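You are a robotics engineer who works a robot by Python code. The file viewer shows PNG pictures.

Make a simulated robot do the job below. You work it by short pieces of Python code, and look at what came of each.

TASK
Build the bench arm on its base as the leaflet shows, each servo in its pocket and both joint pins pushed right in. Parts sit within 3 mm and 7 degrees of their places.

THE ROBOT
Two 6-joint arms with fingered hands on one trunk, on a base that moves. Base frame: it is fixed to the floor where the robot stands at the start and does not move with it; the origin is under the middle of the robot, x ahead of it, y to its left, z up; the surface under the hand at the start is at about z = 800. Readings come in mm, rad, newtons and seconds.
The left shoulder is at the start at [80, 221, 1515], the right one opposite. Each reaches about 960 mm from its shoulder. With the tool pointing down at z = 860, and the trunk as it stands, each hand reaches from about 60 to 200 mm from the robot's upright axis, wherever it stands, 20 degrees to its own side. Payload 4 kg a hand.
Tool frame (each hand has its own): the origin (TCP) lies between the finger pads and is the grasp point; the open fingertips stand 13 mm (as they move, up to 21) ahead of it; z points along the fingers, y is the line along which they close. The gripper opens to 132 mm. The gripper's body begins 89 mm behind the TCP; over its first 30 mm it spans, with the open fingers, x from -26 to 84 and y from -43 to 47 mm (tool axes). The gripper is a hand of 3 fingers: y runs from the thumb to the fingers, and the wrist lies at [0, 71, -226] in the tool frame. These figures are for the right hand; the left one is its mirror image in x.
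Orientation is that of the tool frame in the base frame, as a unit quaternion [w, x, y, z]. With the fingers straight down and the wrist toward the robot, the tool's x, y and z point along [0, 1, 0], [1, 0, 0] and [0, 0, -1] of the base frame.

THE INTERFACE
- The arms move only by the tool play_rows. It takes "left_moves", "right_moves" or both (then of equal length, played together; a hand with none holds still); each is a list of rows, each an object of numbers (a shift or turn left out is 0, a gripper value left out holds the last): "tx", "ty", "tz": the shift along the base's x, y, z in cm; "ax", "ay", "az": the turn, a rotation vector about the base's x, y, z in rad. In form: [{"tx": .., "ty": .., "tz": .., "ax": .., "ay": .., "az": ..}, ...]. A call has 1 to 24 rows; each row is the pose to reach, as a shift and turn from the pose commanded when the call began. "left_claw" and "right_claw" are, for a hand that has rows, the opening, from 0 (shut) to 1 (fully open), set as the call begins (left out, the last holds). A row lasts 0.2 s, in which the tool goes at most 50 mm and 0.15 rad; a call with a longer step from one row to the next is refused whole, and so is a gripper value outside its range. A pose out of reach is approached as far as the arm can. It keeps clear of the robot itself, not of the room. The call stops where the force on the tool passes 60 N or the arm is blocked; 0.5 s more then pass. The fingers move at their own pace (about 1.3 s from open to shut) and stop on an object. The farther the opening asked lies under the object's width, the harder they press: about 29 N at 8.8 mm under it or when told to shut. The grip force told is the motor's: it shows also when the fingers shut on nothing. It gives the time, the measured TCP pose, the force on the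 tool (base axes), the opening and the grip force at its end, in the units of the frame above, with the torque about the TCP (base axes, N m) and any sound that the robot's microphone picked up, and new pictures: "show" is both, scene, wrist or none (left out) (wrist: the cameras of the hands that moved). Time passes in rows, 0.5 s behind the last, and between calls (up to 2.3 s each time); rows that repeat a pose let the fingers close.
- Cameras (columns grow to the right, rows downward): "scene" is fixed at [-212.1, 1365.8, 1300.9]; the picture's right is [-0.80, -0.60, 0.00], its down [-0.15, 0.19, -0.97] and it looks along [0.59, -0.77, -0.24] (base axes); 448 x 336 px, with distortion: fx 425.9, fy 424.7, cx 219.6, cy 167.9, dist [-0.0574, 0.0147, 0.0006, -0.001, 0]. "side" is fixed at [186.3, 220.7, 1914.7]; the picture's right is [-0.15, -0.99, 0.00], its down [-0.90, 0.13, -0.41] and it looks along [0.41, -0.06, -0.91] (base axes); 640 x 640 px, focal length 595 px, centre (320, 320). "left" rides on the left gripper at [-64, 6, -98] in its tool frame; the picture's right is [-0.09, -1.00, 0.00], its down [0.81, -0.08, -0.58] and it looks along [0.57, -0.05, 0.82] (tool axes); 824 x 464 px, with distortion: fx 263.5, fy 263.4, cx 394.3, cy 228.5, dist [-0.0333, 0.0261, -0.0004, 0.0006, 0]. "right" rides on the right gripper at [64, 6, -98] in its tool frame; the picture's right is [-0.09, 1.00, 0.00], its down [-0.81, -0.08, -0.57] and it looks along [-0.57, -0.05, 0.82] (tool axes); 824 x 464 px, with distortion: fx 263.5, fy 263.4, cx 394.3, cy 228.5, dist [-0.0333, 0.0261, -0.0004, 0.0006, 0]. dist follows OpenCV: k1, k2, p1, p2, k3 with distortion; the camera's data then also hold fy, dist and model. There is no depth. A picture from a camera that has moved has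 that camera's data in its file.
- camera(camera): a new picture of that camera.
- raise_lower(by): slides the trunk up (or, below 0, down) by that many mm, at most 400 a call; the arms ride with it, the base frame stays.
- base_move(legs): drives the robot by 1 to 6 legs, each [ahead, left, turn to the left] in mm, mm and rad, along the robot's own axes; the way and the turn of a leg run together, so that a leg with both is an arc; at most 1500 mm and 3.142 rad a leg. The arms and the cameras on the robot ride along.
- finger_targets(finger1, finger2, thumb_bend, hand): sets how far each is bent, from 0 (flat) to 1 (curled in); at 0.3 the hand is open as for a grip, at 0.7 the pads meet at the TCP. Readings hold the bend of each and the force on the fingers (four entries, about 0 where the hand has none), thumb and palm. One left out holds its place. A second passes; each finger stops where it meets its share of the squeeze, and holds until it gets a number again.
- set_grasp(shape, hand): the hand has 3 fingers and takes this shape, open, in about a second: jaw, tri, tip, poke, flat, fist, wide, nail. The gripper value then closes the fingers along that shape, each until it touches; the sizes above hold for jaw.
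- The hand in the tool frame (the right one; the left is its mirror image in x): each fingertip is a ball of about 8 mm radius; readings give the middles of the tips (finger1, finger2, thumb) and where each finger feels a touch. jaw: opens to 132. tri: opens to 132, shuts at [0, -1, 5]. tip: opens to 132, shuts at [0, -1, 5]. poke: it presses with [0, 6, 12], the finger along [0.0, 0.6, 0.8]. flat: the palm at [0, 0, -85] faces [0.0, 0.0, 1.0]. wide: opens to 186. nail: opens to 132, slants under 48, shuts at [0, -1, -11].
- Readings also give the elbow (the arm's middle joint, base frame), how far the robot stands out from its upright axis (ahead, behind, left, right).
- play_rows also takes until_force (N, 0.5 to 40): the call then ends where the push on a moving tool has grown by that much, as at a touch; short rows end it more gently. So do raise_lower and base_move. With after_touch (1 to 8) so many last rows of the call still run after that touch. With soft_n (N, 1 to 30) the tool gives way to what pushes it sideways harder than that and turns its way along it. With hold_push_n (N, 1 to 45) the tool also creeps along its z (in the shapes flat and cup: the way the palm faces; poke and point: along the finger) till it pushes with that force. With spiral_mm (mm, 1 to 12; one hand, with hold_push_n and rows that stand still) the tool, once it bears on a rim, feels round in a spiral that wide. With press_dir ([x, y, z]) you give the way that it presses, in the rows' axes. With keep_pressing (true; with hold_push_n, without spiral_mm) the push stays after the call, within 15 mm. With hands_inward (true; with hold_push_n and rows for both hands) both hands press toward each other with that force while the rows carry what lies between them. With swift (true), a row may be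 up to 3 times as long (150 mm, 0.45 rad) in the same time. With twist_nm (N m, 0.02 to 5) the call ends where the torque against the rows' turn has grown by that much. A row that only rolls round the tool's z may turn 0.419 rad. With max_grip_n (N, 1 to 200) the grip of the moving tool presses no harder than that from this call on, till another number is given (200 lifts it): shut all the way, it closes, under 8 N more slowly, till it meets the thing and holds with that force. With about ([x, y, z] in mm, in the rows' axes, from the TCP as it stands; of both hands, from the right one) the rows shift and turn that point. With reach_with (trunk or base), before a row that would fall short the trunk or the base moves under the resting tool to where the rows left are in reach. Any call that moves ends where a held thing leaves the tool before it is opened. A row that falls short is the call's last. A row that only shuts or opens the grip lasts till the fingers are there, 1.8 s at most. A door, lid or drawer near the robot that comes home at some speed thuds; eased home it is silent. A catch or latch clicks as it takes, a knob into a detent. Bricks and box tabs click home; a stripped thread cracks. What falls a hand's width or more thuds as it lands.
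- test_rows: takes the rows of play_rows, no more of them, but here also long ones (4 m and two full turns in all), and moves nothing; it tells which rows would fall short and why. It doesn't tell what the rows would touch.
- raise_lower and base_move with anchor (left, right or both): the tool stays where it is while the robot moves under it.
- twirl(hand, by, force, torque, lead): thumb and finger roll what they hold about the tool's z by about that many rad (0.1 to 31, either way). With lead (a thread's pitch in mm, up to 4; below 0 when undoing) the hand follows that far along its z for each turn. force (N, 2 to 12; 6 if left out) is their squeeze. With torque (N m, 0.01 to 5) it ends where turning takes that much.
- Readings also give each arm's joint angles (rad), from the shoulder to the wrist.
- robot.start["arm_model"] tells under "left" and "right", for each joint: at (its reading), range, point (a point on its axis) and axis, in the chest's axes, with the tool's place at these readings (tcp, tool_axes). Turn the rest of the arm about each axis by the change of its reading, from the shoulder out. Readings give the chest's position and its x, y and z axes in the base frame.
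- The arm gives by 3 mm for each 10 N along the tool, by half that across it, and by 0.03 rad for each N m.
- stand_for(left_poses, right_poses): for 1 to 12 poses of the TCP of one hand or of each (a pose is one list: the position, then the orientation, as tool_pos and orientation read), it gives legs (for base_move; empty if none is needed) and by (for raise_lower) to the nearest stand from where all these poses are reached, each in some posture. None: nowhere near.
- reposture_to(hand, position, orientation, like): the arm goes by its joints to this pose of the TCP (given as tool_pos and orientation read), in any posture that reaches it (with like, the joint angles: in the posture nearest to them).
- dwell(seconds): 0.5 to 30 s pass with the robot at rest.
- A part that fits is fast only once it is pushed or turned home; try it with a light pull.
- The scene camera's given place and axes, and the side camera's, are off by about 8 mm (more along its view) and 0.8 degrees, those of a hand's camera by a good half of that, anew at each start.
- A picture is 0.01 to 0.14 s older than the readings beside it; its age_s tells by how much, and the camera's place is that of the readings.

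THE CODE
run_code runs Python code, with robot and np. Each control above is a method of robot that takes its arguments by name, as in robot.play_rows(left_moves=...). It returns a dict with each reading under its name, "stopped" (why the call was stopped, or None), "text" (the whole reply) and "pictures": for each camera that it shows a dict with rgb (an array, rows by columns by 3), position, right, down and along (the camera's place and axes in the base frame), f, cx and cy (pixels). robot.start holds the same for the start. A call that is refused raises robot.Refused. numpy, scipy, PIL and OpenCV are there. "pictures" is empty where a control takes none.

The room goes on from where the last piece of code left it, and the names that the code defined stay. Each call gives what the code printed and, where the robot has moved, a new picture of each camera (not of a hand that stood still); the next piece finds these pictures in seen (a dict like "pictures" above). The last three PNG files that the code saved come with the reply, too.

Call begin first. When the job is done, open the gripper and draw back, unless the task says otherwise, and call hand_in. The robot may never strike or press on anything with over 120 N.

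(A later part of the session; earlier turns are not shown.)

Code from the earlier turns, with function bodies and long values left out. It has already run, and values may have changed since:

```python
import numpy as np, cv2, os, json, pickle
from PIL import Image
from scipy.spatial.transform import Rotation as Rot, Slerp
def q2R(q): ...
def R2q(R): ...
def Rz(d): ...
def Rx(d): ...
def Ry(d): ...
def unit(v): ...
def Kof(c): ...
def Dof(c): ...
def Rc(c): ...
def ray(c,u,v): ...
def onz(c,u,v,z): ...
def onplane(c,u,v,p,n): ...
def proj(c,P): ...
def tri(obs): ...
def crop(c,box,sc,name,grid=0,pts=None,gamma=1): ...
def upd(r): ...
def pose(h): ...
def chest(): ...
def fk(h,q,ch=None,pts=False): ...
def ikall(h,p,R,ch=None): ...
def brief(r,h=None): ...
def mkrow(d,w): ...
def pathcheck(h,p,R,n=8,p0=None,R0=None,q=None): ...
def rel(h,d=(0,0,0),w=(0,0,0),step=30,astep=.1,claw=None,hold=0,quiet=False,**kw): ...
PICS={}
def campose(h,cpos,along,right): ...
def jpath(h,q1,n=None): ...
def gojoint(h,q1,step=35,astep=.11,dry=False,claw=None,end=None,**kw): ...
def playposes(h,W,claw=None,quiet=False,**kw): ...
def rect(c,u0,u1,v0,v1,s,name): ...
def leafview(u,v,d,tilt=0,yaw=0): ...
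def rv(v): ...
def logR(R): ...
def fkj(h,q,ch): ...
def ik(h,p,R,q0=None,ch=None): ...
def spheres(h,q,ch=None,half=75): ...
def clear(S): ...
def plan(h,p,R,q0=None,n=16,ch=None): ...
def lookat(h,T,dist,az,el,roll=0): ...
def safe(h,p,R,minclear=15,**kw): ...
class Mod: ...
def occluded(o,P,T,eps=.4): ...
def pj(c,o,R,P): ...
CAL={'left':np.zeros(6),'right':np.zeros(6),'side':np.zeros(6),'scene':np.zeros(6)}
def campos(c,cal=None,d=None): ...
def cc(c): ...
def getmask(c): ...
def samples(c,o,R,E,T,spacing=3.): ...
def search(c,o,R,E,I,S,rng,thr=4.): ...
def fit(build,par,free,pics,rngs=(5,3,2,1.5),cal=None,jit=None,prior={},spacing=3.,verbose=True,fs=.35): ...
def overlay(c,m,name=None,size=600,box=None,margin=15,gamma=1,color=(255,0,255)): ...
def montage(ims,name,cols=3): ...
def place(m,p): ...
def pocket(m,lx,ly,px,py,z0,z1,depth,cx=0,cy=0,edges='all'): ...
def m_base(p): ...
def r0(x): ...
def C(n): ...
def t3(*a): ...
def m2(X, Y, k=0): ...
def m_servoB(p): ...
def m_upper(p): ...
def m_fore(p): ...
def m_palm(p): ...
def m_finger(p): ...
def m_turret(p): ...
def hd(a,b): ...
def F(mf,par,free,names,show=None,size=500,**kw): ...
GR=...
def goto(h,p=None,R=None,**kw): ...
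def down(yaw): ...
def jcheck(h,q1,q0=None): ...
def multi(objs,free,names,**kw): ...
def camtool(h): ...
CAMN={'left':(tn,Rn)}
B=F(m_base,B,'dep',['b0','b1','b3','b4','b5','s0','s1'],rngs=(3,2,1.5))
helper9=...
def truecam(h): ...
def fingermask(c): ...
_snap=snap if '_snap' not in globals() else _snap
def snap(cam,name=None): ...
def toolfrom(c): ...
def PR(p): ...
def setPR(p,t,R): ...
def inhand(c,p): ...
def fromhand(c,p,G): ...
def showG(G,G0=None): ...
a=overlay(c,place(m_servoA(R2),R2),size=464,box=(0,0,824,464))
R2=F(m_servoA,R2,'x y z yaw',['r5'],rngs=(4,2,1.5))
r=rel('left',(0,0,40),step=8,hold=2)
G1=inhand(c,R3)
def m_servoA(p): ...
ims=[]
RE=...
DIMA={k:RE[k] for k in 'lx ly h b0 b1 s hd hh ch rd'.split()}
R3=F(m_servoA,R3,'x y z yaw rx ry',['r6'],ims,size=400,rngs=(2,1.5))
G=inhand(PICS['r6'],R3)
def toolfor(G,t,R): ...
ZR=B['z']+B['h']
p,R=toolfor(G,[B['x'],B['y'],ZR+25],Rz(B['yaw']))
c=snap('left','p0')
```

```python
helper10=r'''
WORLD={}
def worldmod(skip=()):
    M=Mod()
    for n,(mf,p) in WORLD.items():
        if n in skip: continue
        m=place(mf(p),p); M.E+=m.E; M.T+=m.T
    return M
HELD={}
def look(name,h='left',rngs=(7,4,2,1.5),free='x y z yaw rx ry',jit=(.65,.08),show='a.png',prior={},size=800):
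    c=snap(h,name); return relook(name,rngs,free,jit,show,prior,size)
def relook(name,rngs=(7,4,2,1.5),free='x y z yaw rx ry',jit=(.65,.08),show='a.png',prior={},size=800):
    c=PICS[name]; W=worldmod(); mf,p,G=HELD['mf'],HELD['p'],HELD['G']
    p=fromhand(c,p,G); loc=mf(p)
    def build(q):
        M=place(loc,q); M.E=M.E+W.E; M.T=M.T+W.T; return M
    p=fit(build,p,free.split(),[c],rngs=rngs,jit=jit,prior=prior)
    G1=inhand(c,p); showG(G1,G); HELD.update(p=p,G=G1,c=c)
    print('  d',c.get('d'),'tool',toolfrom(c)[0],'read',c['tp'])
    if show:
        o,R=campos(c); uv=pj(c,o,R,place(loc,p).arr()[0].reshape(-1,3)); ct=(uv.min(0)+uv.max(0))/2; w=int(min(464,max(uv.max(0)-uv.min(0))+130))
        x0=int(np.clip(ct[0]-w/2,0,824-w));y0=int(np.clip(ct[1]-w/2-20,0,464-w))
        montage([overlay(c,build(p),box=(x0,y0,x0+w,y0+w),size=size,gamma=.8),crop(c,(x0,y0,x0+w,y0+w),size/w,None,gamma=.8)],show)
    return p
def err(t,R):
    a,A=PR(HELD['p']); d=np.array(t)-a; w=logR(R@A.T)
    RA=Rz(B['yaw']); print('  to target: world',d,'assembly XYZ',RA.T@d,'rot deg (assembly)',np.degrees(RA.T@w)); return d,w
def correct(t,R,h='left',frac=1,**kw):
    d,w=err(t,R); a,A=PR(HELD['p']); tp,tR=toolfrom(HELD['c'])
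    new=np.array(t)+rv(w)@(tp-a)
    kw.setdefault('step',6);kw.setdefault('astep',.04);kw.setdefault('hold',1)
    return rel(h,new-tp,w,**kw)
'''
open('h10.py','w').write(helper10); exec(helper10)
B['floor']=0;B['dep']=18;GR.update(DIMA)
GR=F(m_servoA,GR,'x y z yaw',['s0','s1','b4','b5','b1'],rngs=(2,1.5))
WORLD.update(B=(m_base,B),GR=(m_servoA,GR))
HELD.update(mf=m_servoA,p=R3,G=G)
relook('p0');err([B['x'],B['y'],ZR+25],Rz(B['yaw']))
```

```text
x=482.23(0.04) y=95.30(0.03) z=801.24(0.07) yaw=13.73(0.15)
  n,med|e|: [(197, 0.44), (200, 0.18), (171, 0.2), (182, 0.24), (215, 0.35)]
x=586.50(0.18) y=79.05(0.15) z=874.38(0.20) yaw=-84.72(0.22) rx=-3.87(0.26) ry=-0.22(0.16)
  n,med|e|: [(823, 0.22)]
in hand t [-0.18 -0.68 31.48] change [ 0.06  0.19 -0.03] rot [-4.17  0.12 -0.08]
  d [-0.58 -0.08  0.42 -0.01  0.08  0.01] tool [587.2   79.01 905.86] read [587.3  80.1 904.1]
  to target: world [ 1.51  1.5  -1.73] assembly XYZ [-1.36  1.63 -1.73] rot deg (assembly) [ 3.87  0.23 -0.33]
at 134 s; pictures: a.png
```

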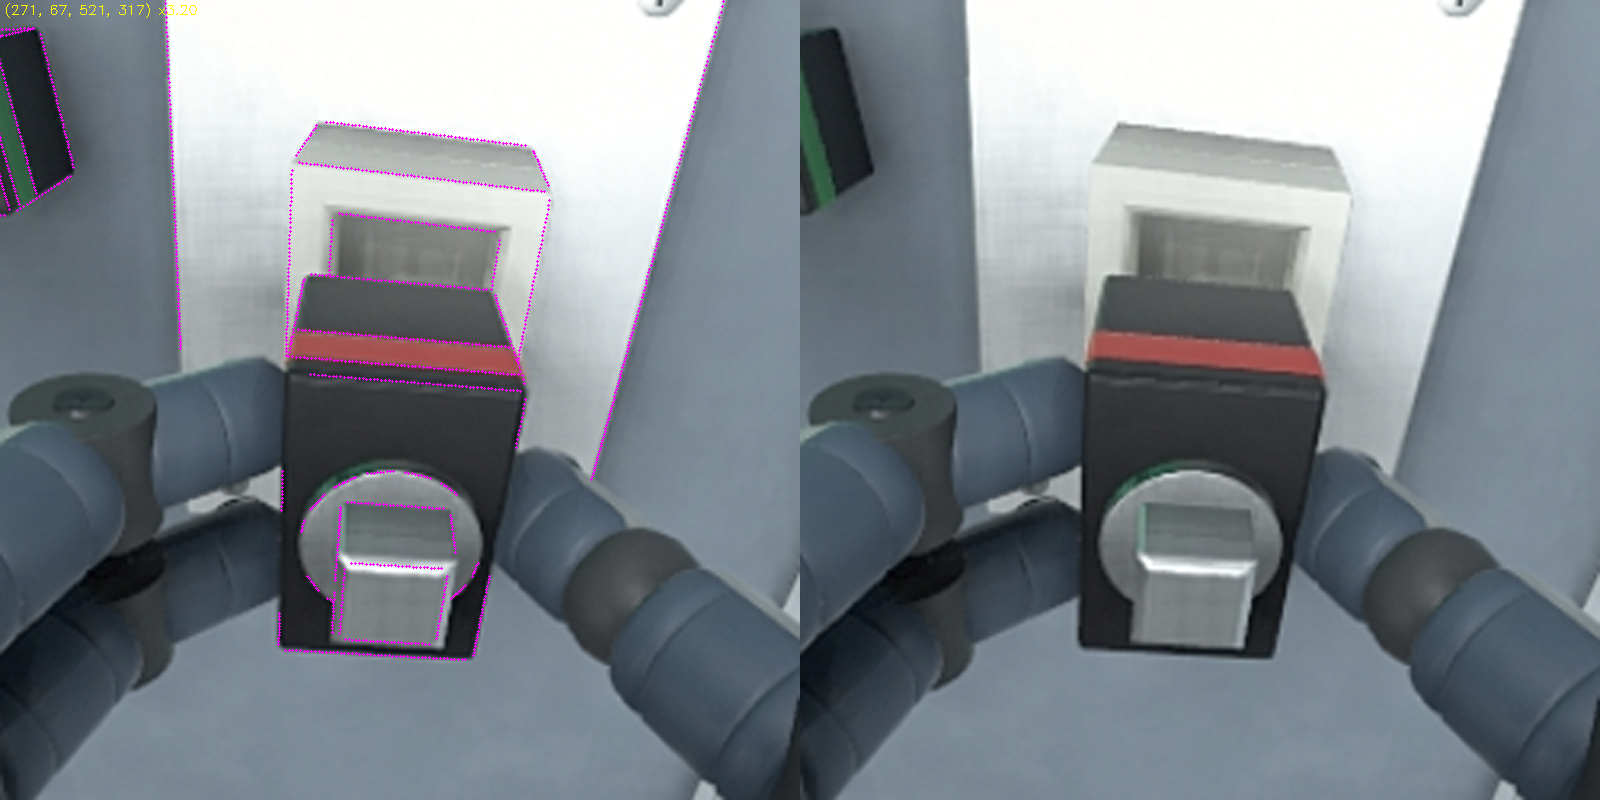

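```python
RA=Rz(B['yaw']);O=np.array([B['x'],B['y'],0.])
r=correct(O+[0,0,ZR+5],RA);print(r['left_fingertips'])
look('p1',rngs=(5,3,1.5),show=None);err(O+[0,0,ZR+5],RA)
r=upd(robot.dwell(seconds=2));print(r['left_fingertips'],r['left_gripper_width'])
look('p2',rngs=(4,2,1.5));err(O+[0,0,ZR+5],RA)
```

```text
to target: world [  1.51   1.5  -21.73] assembly XYZ [ -1.36   1.63 -21.73] rot deg (assembly) [ 3.87  0.23 -0.33]
t=135.0 stop=None | l p=[587.4, 79.7, 882.8] F=[0.2, 0.2, -1.4] T=[0.02, -0.01, 0.01] w=25.8 g=25.1
[[-12.5, 18.7, 4.0], [12.5, 20.0, 3.3], [0.3, -20.8, 4.1]]
x=588.95(0.19) y=79.51(0.18) z=852.42(0.20) yaw=-85.07(0.21) rx=0.22(0.27) ry=-0.25(0.20)
  n,med|e|: [(883, 0.22)]
in hand t [-0.03 -0.99 31.53] change [ 0.15 -0.31  0.05] rot [ 0.73  0.12 -0.05]
  d [-0.04 -0.2  -0.56 -0.02  0.07  0.01] tool [587.5   79.38 883.94] read [587.4  79.7 882.8]
  to target: world [-0.94  1.04  0.23] assembly XYZ [-1.11 -0.85  0.23] rot deg (assembly) [-0.22  0.25  0.01]
[[-12.5, 18.7, 4.0], [12.5, 20.0, 3.3], [0.3, -20.8, 4.1]] 25.8
x=588.94(0.19) y=79.79(0.18) z=852.44(0.20) yaw=-85.07(0.21) rx=0.19(0.27) ry=-0.26(0.20)
  n,med|e|: [(876, 0.22)]
in hand t [-0.03 -0.97 31.54] change [0.   0.02 0.01] rot [-0.04 -0.01  0.02]
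  d [ 0.02 -0.19 -0.55 -0.02  0.07  0.01] tool [587.5   79.67 883.97] read [587.4  80.  882.9]
  to target: world [-0.93  0.76  0.21] assembly XYZ [-0.84 -0.86  0.21] rot deg (assembly) [-0.19  0.26  0.02]
at 137 s; pictures: scene, left, side, a.png
```

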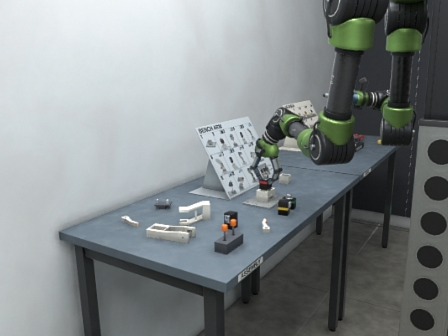

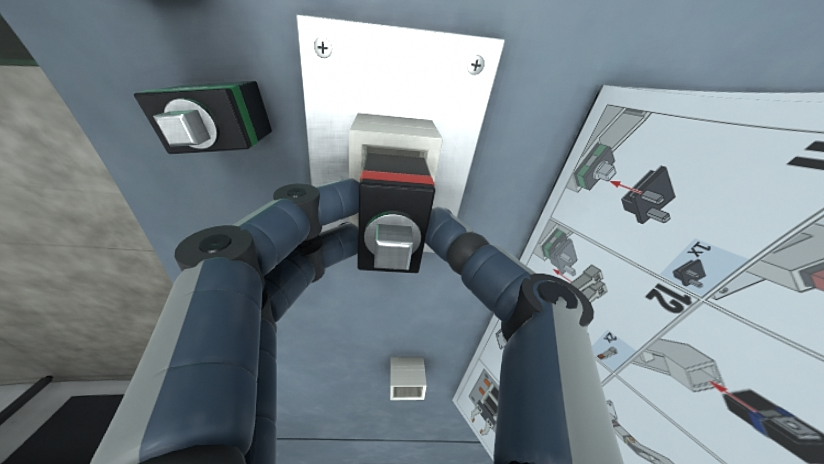

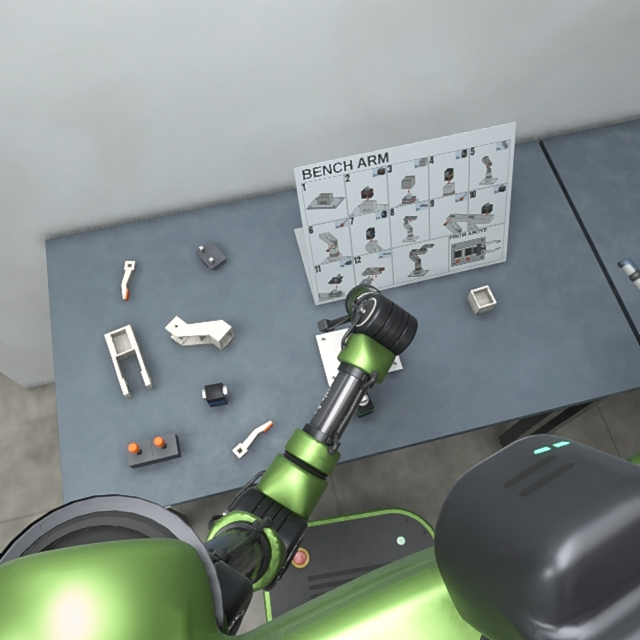

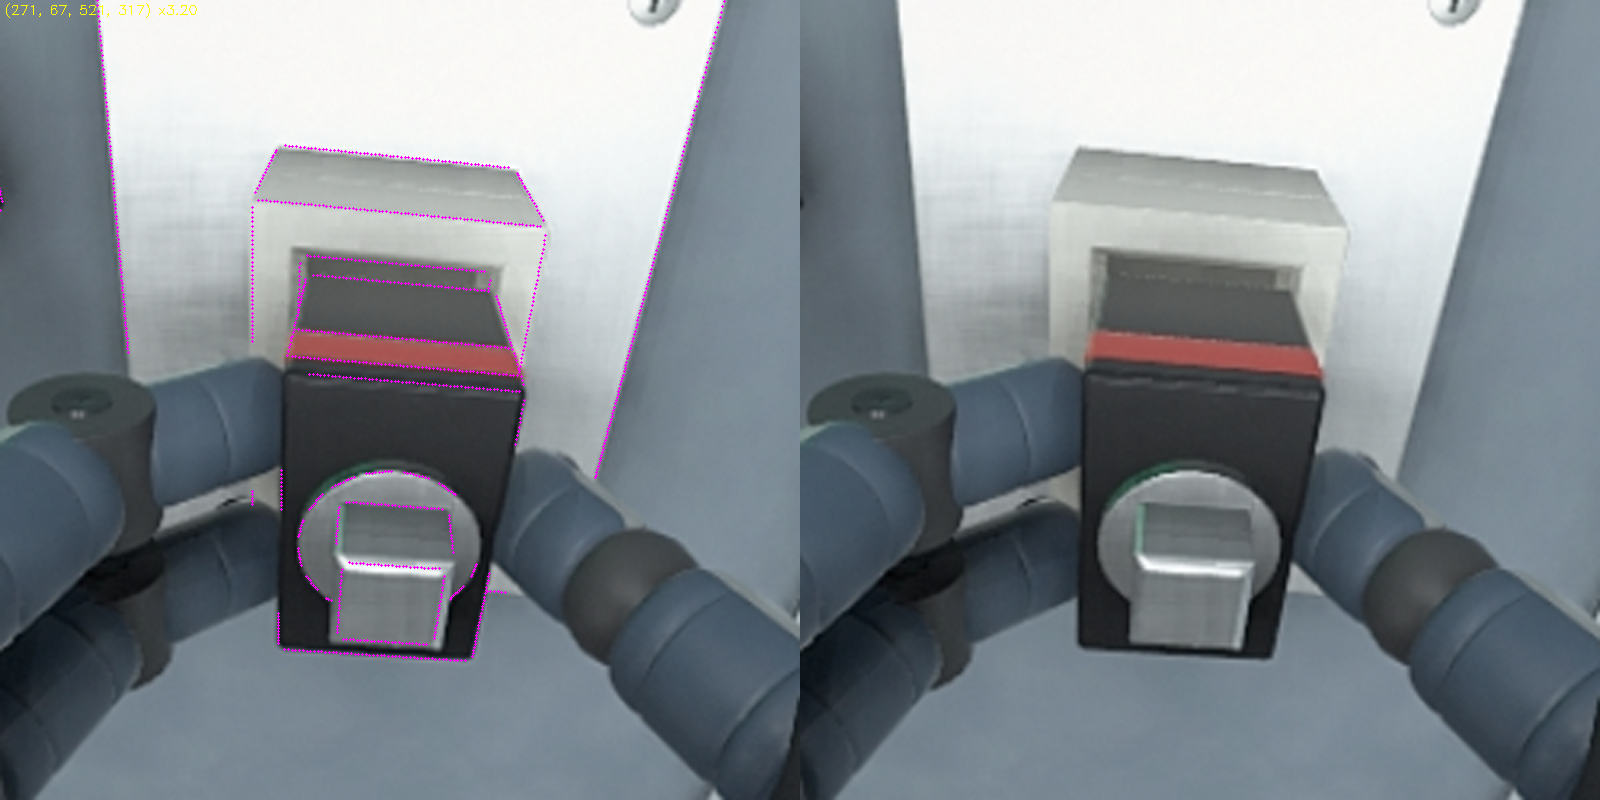

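```python
correct(O+[0,0,ZR+3],RA)
r=rel('left',(0,0,-23),step=1.5,until_force=6);print(r['text'][:200])
look('p3',rngs=(5,3,1.5));err(O+[0,0,ZR-18],RA)
```

```text
to target: world [-0.93  0.76 -1.79] assembly XYZ [-0.84 -0.86 -1.79] rot deg (assembly) [-0.19  0.26  0.02]
t=137.6 stop=None | l p=[589.1, 81.5, 880.3] F=[0.0, -0.8, -0.2] T=[-0.02, 0.04, 0.0] w=25.8 g=24.9
t=141.5 stop=stopped in row 16 (left hand): the force on the tool changed by as much as was asked; the commanded pose now lies on the row's line, as far along as the tool got | l p=[586.5, 82.2, 861.8] F=[-0.6, 0.6, 1.1] T=[0.0, 0.02, -0.01] w=24.7 g=25.5
time: 141.5
left_tool_pos: [586.5, 82.2, 861.8]
left_orientation: [-0.009, 0.738, -0.675, 0.002]
left_wrist_force: [-0.6, 0.6, 1.1]
left_wrist_torque: [0.0, 0.02, -0.01]
left_gripper_width: 24.7
left_
x=588.26(0.23) y=81.14(0.25) z=831.74(0.23) yaw=-84.98(0.21) rx=0.36(0.33) ry=0.82(0.27)
  n,med|e|: [(952, 0.27)]
in hand t [-0.55 -0.79 31.24] change [-0.52  0.18 -0.3 ] rot [ 0.12 -0.51 -0.04]
  d [ 0.23  0.85 -0.13 -0.06  0.12  0.02] tool [587.05  80.19 862.96] read [586.5  82.2 861.8]
  to target: world [-0.25 -0.59 -2.09] assembly XYZ [ 0.56 -0.3  -2.09] rot deg (assembly) [-0.35 -0.82 -0.07]
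at 141 s; pictures: scene, left, side, a.png
```

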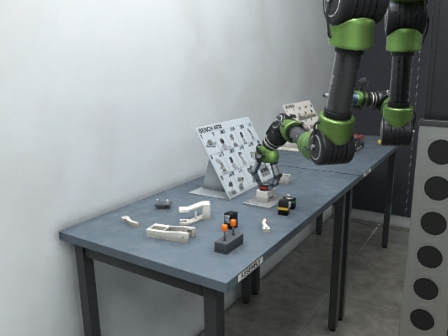

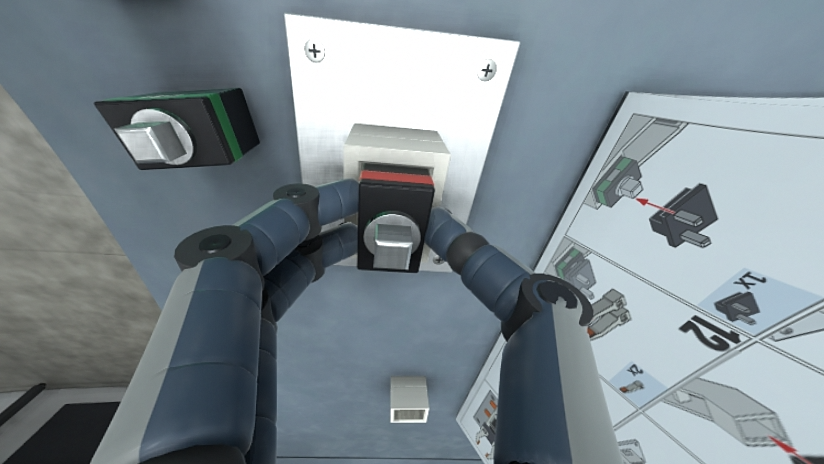

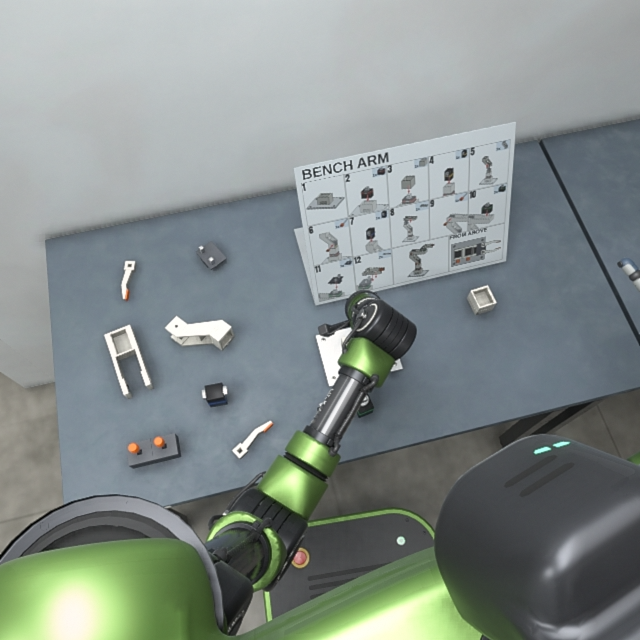

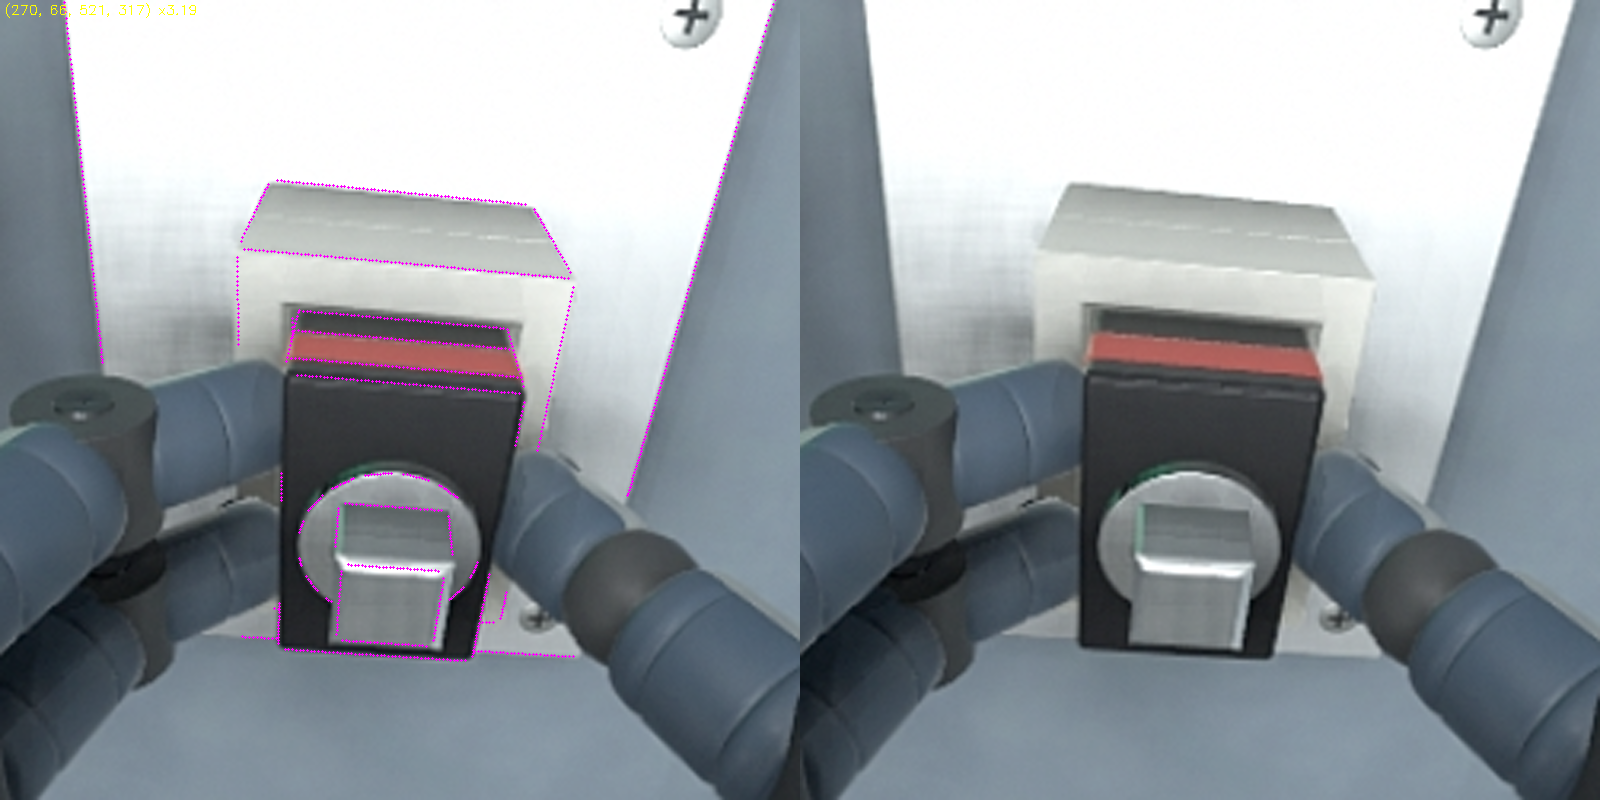

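```python
def push(h,N,n=8,**kw):
    a={h+'_moves':[mkrow(np.zeros(3),np.zeros(3))]*n,'hold_push_n':N};a.update(kw)
    r=upd(robot.play_rows(**a));brief(r,h)
    ks=[l for l in r['text'].split('\n') if not any(l.startswith(s) for s in('left_','right_','time','trunk','robot x','stands','chest','left joints','right joints'))];print(ks)
    return r
push('left',14,10)
look('p4',rngs=(3,2,1.5));err(O+[0,0,ZR-17],RA)
```

```text
t=143.6 stop=None | l p=[586.6, 82.2, 861.4] F=[-2.8, 1.5, 12.7] T=[-0.07, 0.2, -0.03] w=25.8 g=25.2
[]
x=588.48(0.23) y=80.45(0.22) z=831.20(0.21) yaw=-85.10(0.22) rx=0.54(0.33) ry=-0.09(0.24)
  n,med|e|: [(955, 0.27)]
in hand t [ 0.02 -0.75 31.31] change [0.57 0.04 0.07] rot [0.24 0.71 0.02]
  d [-1.19  1.04 -0.21 -0.01  0.12  0.12] tool [587.28  80.19 862.5 ] read [586.6  82.2 861.4]
  to target: world [-0.47  0.1  -0.55] assembly XYZ [-0.14 -0.46 -0.55] rot deg (assembly) [-0.54  0.09  0.04]
at 144 s; pictures: scene, side, a.png
```

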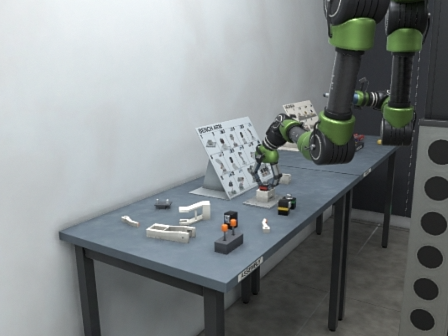

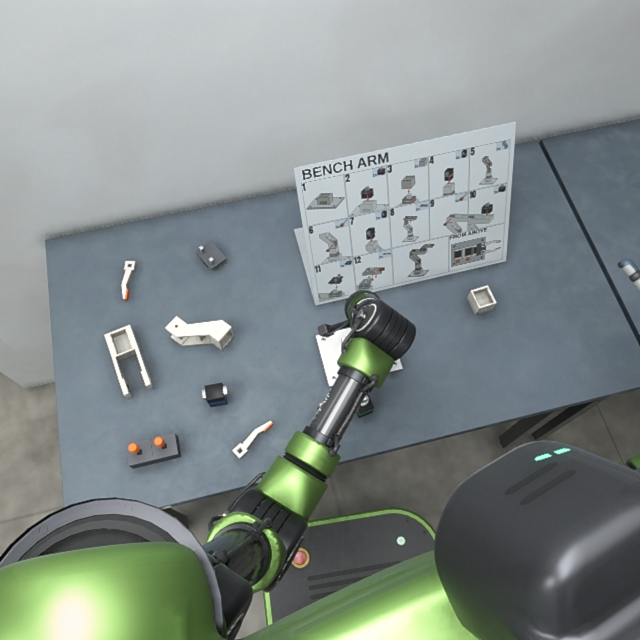

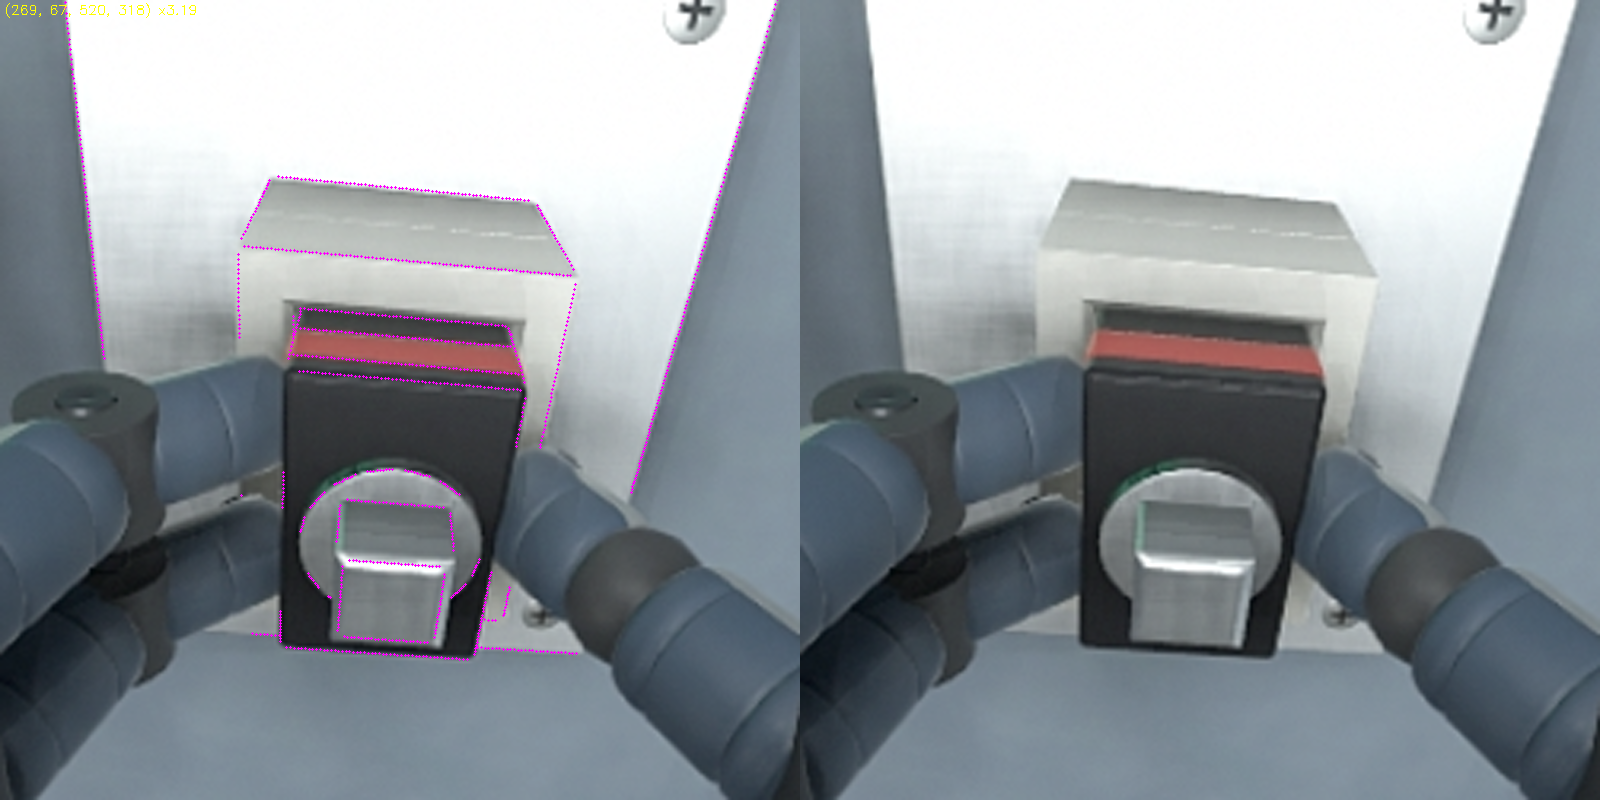

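```python
r=upd(robot.dwell(seconds=.5));print(r['left_mean force'])
for i in range(4):
    r=rel('left',(0,0,1.5),hold=3,quiet=True);print(r['left_tool_pos'],r.get('left_mean force'))
    if r['left_mean force'][2]<-3: break
look('p5',rngs=(3,2,1.5),show=None)
```

```text
[-2.11, 1.14, 12.6]
[586.6, 82.1, 861.4] [-1.6, 3.02, 10.77]
[586.7, 82.1, 861.5] [-2.22, 1.7, 6.53]
[586.7, 82.1, 861.5] [-2.0, 0.95, 4.86]
[586.4, 82.6, 861.9] [-0.42, -0.57, 0.68]
x=588.58(0.22) y=80.74(0.24) z=831.52(0.23) yaw=-85.10(0.22) rx=1.48(0.32) ry=-0.25(0.26)
  n,med|e|: [(943, 0.26)]
in hand t [ 0.25 -1.05 31.59] change [ 0.23 -0.3   0.28] rot [0.87 0.29 0.04]
  d [ 0.19 -0.39  0.51 -0.08  0.14  0.11] tool [587.02  80.61 863.08] read [586.4  82.6 861.9]
at 148 s; pictures: scene, side
```

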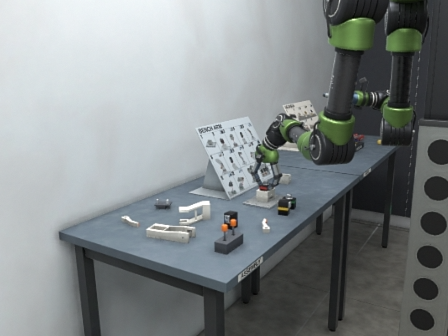

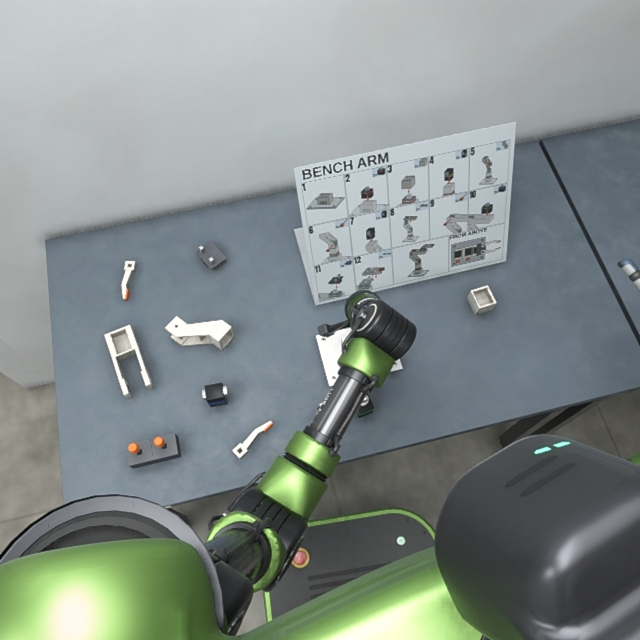

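```python
for i in range(3):
    r=rel('left',(0,0,1.5),hold=3,quiet=True);print(r['left_tool_pos'],r.get('left_mean force'))
    if r['left_mean force'][2]<-3: break
look('p6',rngs=(3,2,1.5),show=None)
```

```text
[587.1, 81.3, 863.3] [-0.5, -0.76, -0.98]
[587.6, 81.6, 865.4] [-1.19, -0.32, -0.99]
[587.3, 81.0, 866.6] [-0.62, -0.33, -0.89]
x=588.48(0.22) y=80.87(0.24) z=835.80(0.23) yaw=-84.97(0.23) rx=1.74(0.33) ry=0.06(0.26)
  n,med|e|: [(916, 0.25)]
in hand t [ 0.02 -0.92 31.53] change [-0.23  0.13 -0.06] rot [ 0.28 -0.29 -0.1 ]
  d [-0.02  0.56  0.87 -0.09  0.07 -0.03] tool [587.09  80.52 867.32] read [587.3  81.  866.6]
at 150 s; pictures: scene, left, side
```

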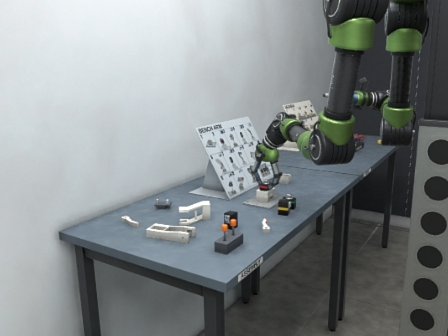

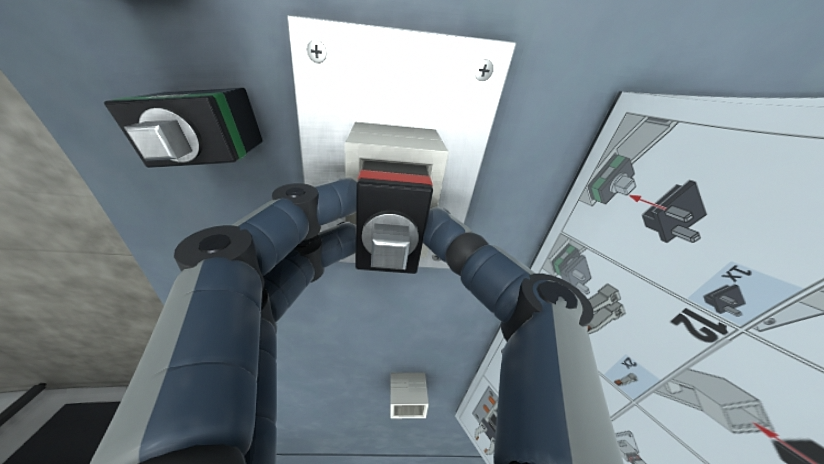

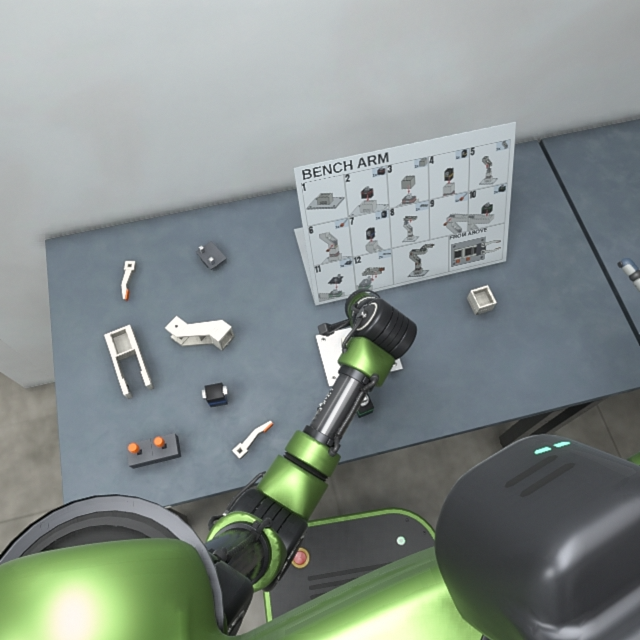

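```python
r=rel('left',(0,0,-8),step=1,until_force=3)
r=rel('left',claw=50/132,hold=5)
r=rel('left',(0,0,45),step=10)
r=rel('left',(0,0,15),claw=1,hold=5)
c=snap('left','p7')
RE=dict(RE,x=B['x'],y=B['y'],z=831.2,yaw=B['yaw'],rx=0,ry=0)
def refit(free,names,rngs=(4,2,1.5),jit=(.65,.08),show='a.png',size=600,**kw):
    M=multi(WORLD,free,names,rngs=rngs,jit=jit,**kw)
    if show:
        tgt=Mod()
        for n in free: mf,p=WORLD[n]; m=place(mf(p),p); tgt.E+=m.E
        ims=[]
        for n in names:
            c=PICS[n];o,R=campos(c);uv=pj(c,o,R,tgt.arr()[0].reshape(-1,3));ct=(uv.min(0)+uv.max(0))/2;w=int(min(c['rgb'].shape[0],max(uv.max(0)-uv.min(0))+60))
            H,W=c['rgb'].shape[:2];x0=int(np.clip(ct[0]-w/2,0,W-w));y0=int(np.clip(ct[1]-w/2,0,H-w))
            ims.append(overlay(c,M,box=(x0,y0,x0+w,y0+w),size=size,gamma=.8))
        montage(ims,show)
WORLD['RE']=(m_servoA,RE)
refit(dict(RE='x y z yaw'),['p7'])
for n,uv in (('b0',(619,203)),('b1',(657,167)),('b2',(749,196)),('b3',(535,78)),('p2',(408,393))): pass
t3('b0',619,203,'b1',657,167,'b2',749,196,'b3',535,78)
montage([crop(PICS['b2'],(650,140,800,250),5,None,grid=20),crop(PICS['b1'],(590,130,720,230),5,None,grid=20),crop(PICS['b3'],(480,50,580,130),6,None,grid=20),crop(c,(350,280,470,400),5,None,grid=20)],'b.png',2)
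```

```text
t=152.3 stop=stopped in row 7 (left hand): the force on the tool changed by as much as was asked; the commanded pose now lies on the row's line, as far along as the tool got | l p=[587.4, 81.6, 862.6] F=[-1.4, 0.0, -0.2] T=[0.01, 0.01, -0.01] w=25.6 g=25.0
t=154.4 stop=None | l p=[588.8, 82.8, 863.2] F=[0.0, -0.5, 0.4] T=[0.01, 0.03, -0.01] w=50.8 g=0.0
t=156.0 stop=None | l p=[586.3, 81.7, 908.0] F=[0.1, 0.2, 0.1] T=[0.01, -0.02, -0.02] w=50.8 g=0.1
t=157.3 stop=None | l p=[586.5, 79.5, 922.2] F=[-0.1, -0.4, -0.1] T=[0.0, -0.04, -0.02] w=131.8 g=0.0
RE.x=587.93(0.10) RE.y=80.82(0.19) RE.z=832.13(0.47) RE.yaw=-85.23(0.28)
  n,med|e|: [(839, 0.22)]
[ 653.32 -179.11  841.09] 7.6
at 157 s; pictures: scene, left, side, a.png, b.png
```

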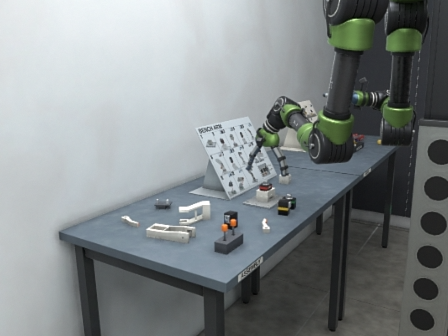

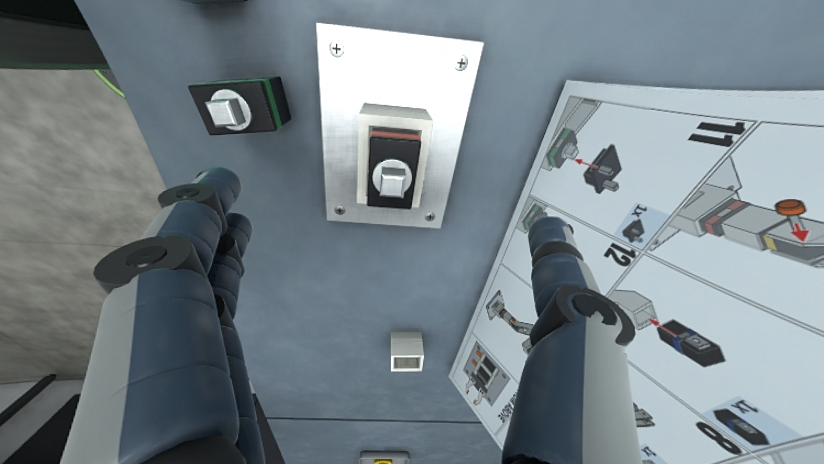

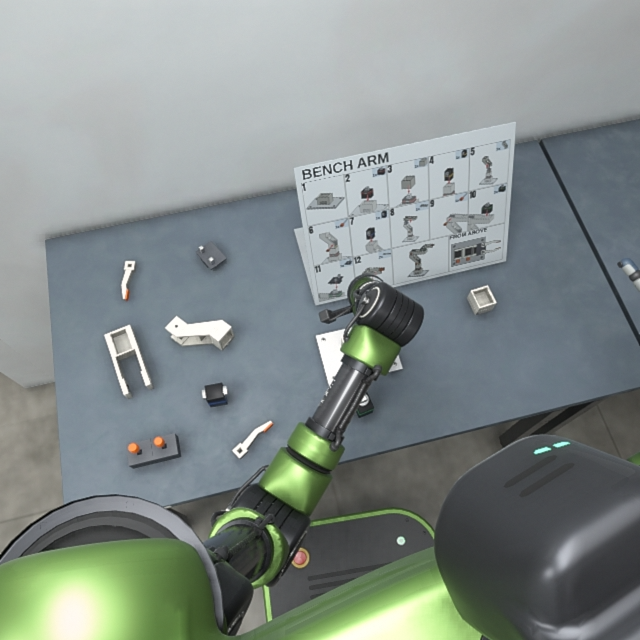

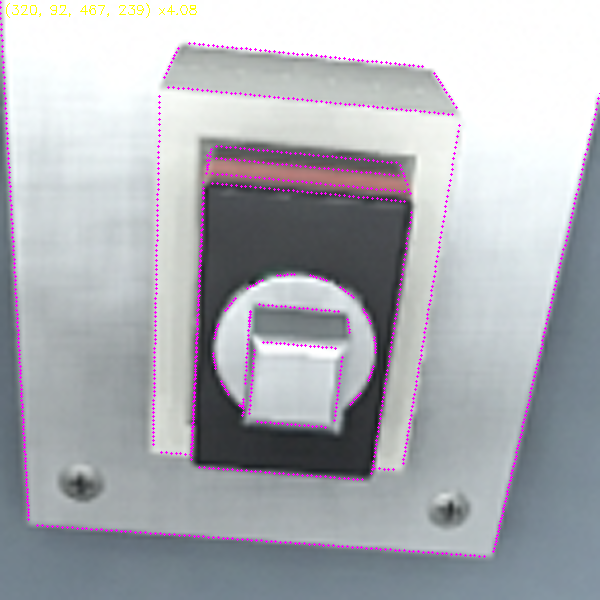

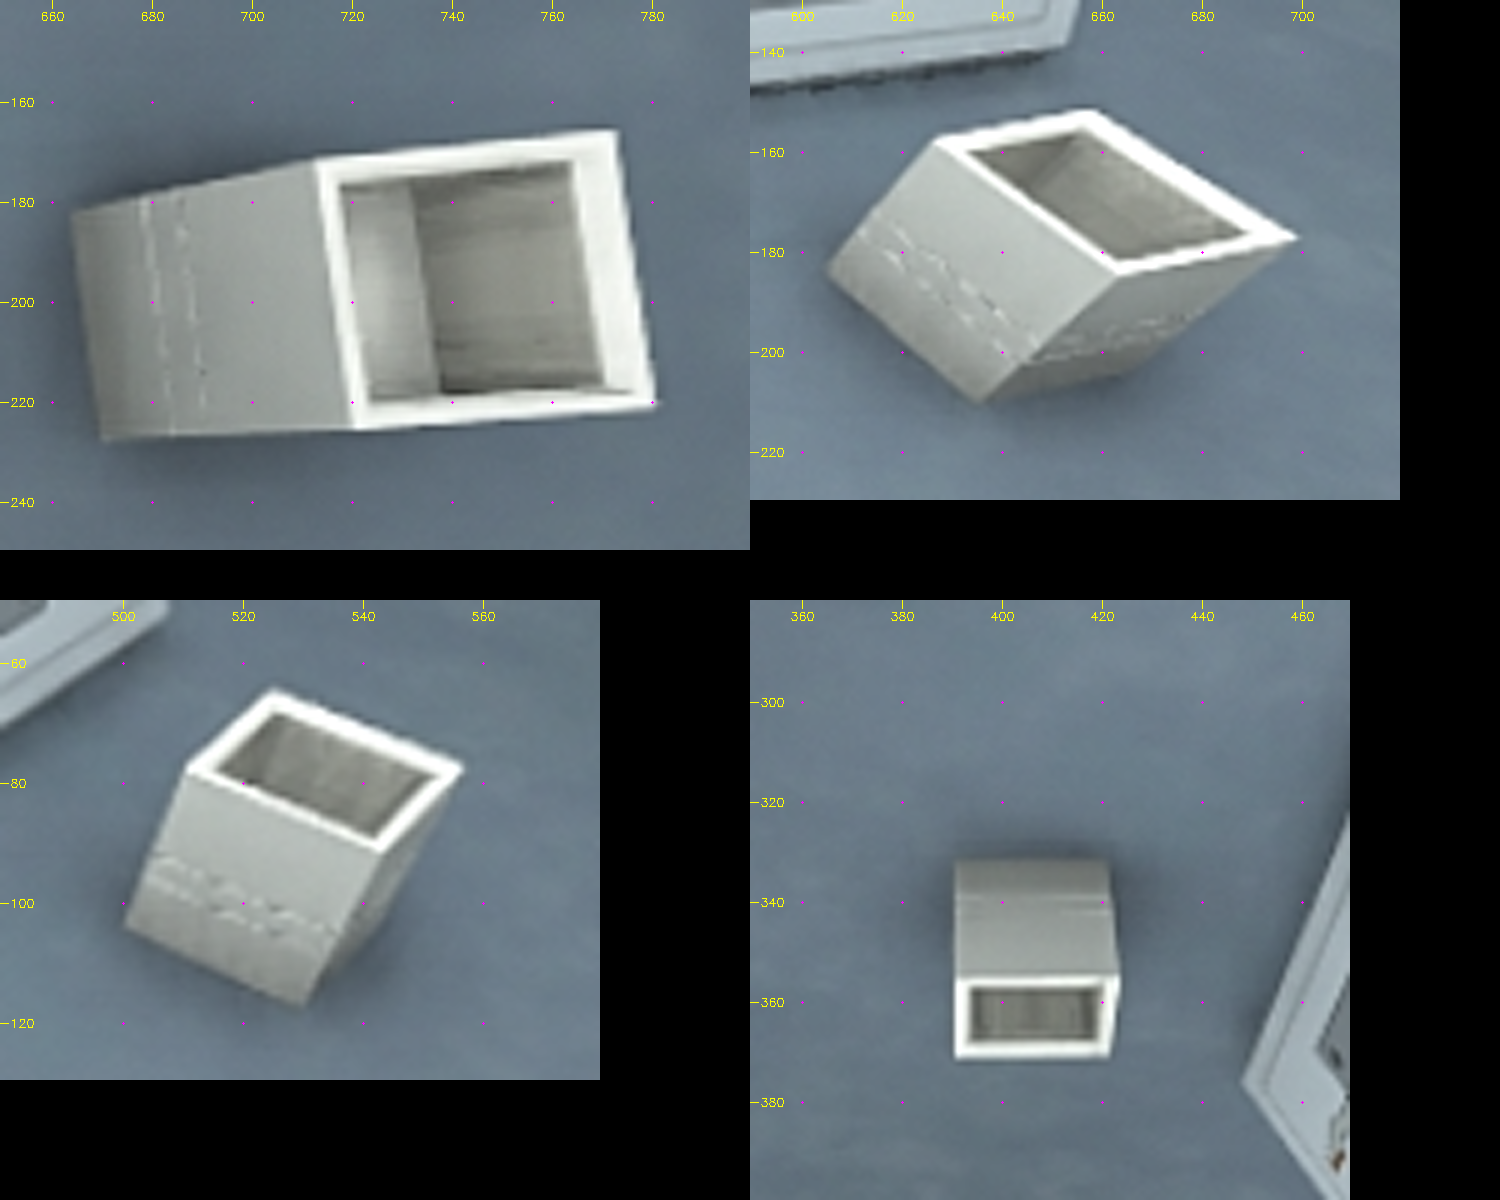

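```python
RE['z']=831.4;RE['y']=80.6
a=[t3('b2',712.5,171.5,'b1',626.5,157,'b3',510,77,'p7',423,355),t3('b2',772.5,165.5,'b1',657.5,151.5,'b3',525,64,'p7',421.5,371),t3('b2',781,221,'b1',699,177,'b3',557,77.5,'p7',390.5,371),t3('b2',720,225.5,'b1',662.5,185,'b3',543,91.5,'p7',390.5,355.5)]
a=np.array(a);m=a.mean(0)
TU=dict(x=m[0],y=m[1],z=801,yaw=hd(a[0]+a[3],a[1]+a[2]),lx=np.linalg.norm(a[0]-a[1]),ly=np.linalg.norm(a[1]-a[2]),px=31,py=35,h=m[2]-801,dep=20);print(TU)
ims=[];TU=F(m_turret,TU,'x y z yaw lx ly px py h',['b0','b1','b2','b3','p7','p2'],ims,size=400,rngs=(3,2,1.5));montage(ims,'a.png')
safe('left',[600,60,1000],down(185))
r=upd(robot.base_move(legs=[[0,-170,0]]));brief(r);print(r['robot x, y, heading'])
print(ikall('left',np.array([TU['x'],TU['y'],830]),down(TU['yaw']+270)))
```

```text
[ 672.85 -164.31  836.75] 0.7
[ 679.56 -202.36  836.54] 0.6
[ 638.22 -209.32  836.34] 0.8
[ 631.91 -171.71  836.12] 1.0
{'x': np.float64(655.6356025809083), 'y': np.float64(-186.92504585824508), 'z': 801, 'yaw': np.float64(-80.24363510262448), 'lx': np.float64(38.64010158272344), 'ly': np.float64(41.92614455116631), 'px': 31, 'py': 35, 'h': np.float64(35.439488858733625), 'dep': 20}
x=655.79(0.08) y=-187.97(0.19) z=801.40(0.21) yaw=-80.50(0.18) lx=38.34(0.16) ly=42.09(0.11) px=33.17(0.27) py=34.38(0.21) h=34.50(0.16)
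  n,med|e|: [(123, 0.25), (153, 0.26), (171, 0.14), (104, 0.27), (91, 0.2), (99, 0.28)]
t=158.5 stop=None | l p=[601.2, 60.1, 1000.6] F=[0.9, 0.9, -0.1] T=[-0.01, 0.0, -0.01] w=131.8 g=0.0
t=160.9 stop=None | l p=[600.0, -109.5, 1000.9] F=[0.9, -0.2, 0.6] T=[0.01, 0.01, -0.01] w=131.8 g=0.0 | r p=[529.2, -517.8, 1180.3] F=[0.6, -0.2, -0.2] T=[0.01, 0.0, 0.01] w=131.8 g=0.2
[100.8, -41.9, 0.005]
[(array([-0.74,  0.53,  0.  ,  0.9 , -0.62, -1.05, -2.02]), 0.7), (array([-0.74,  0.53,  0.  ,  0.9 ,  2.52,  1.05,  1.12]), 0.34)]
at 161 s; pictures: scene, right, left, side, a.png
```

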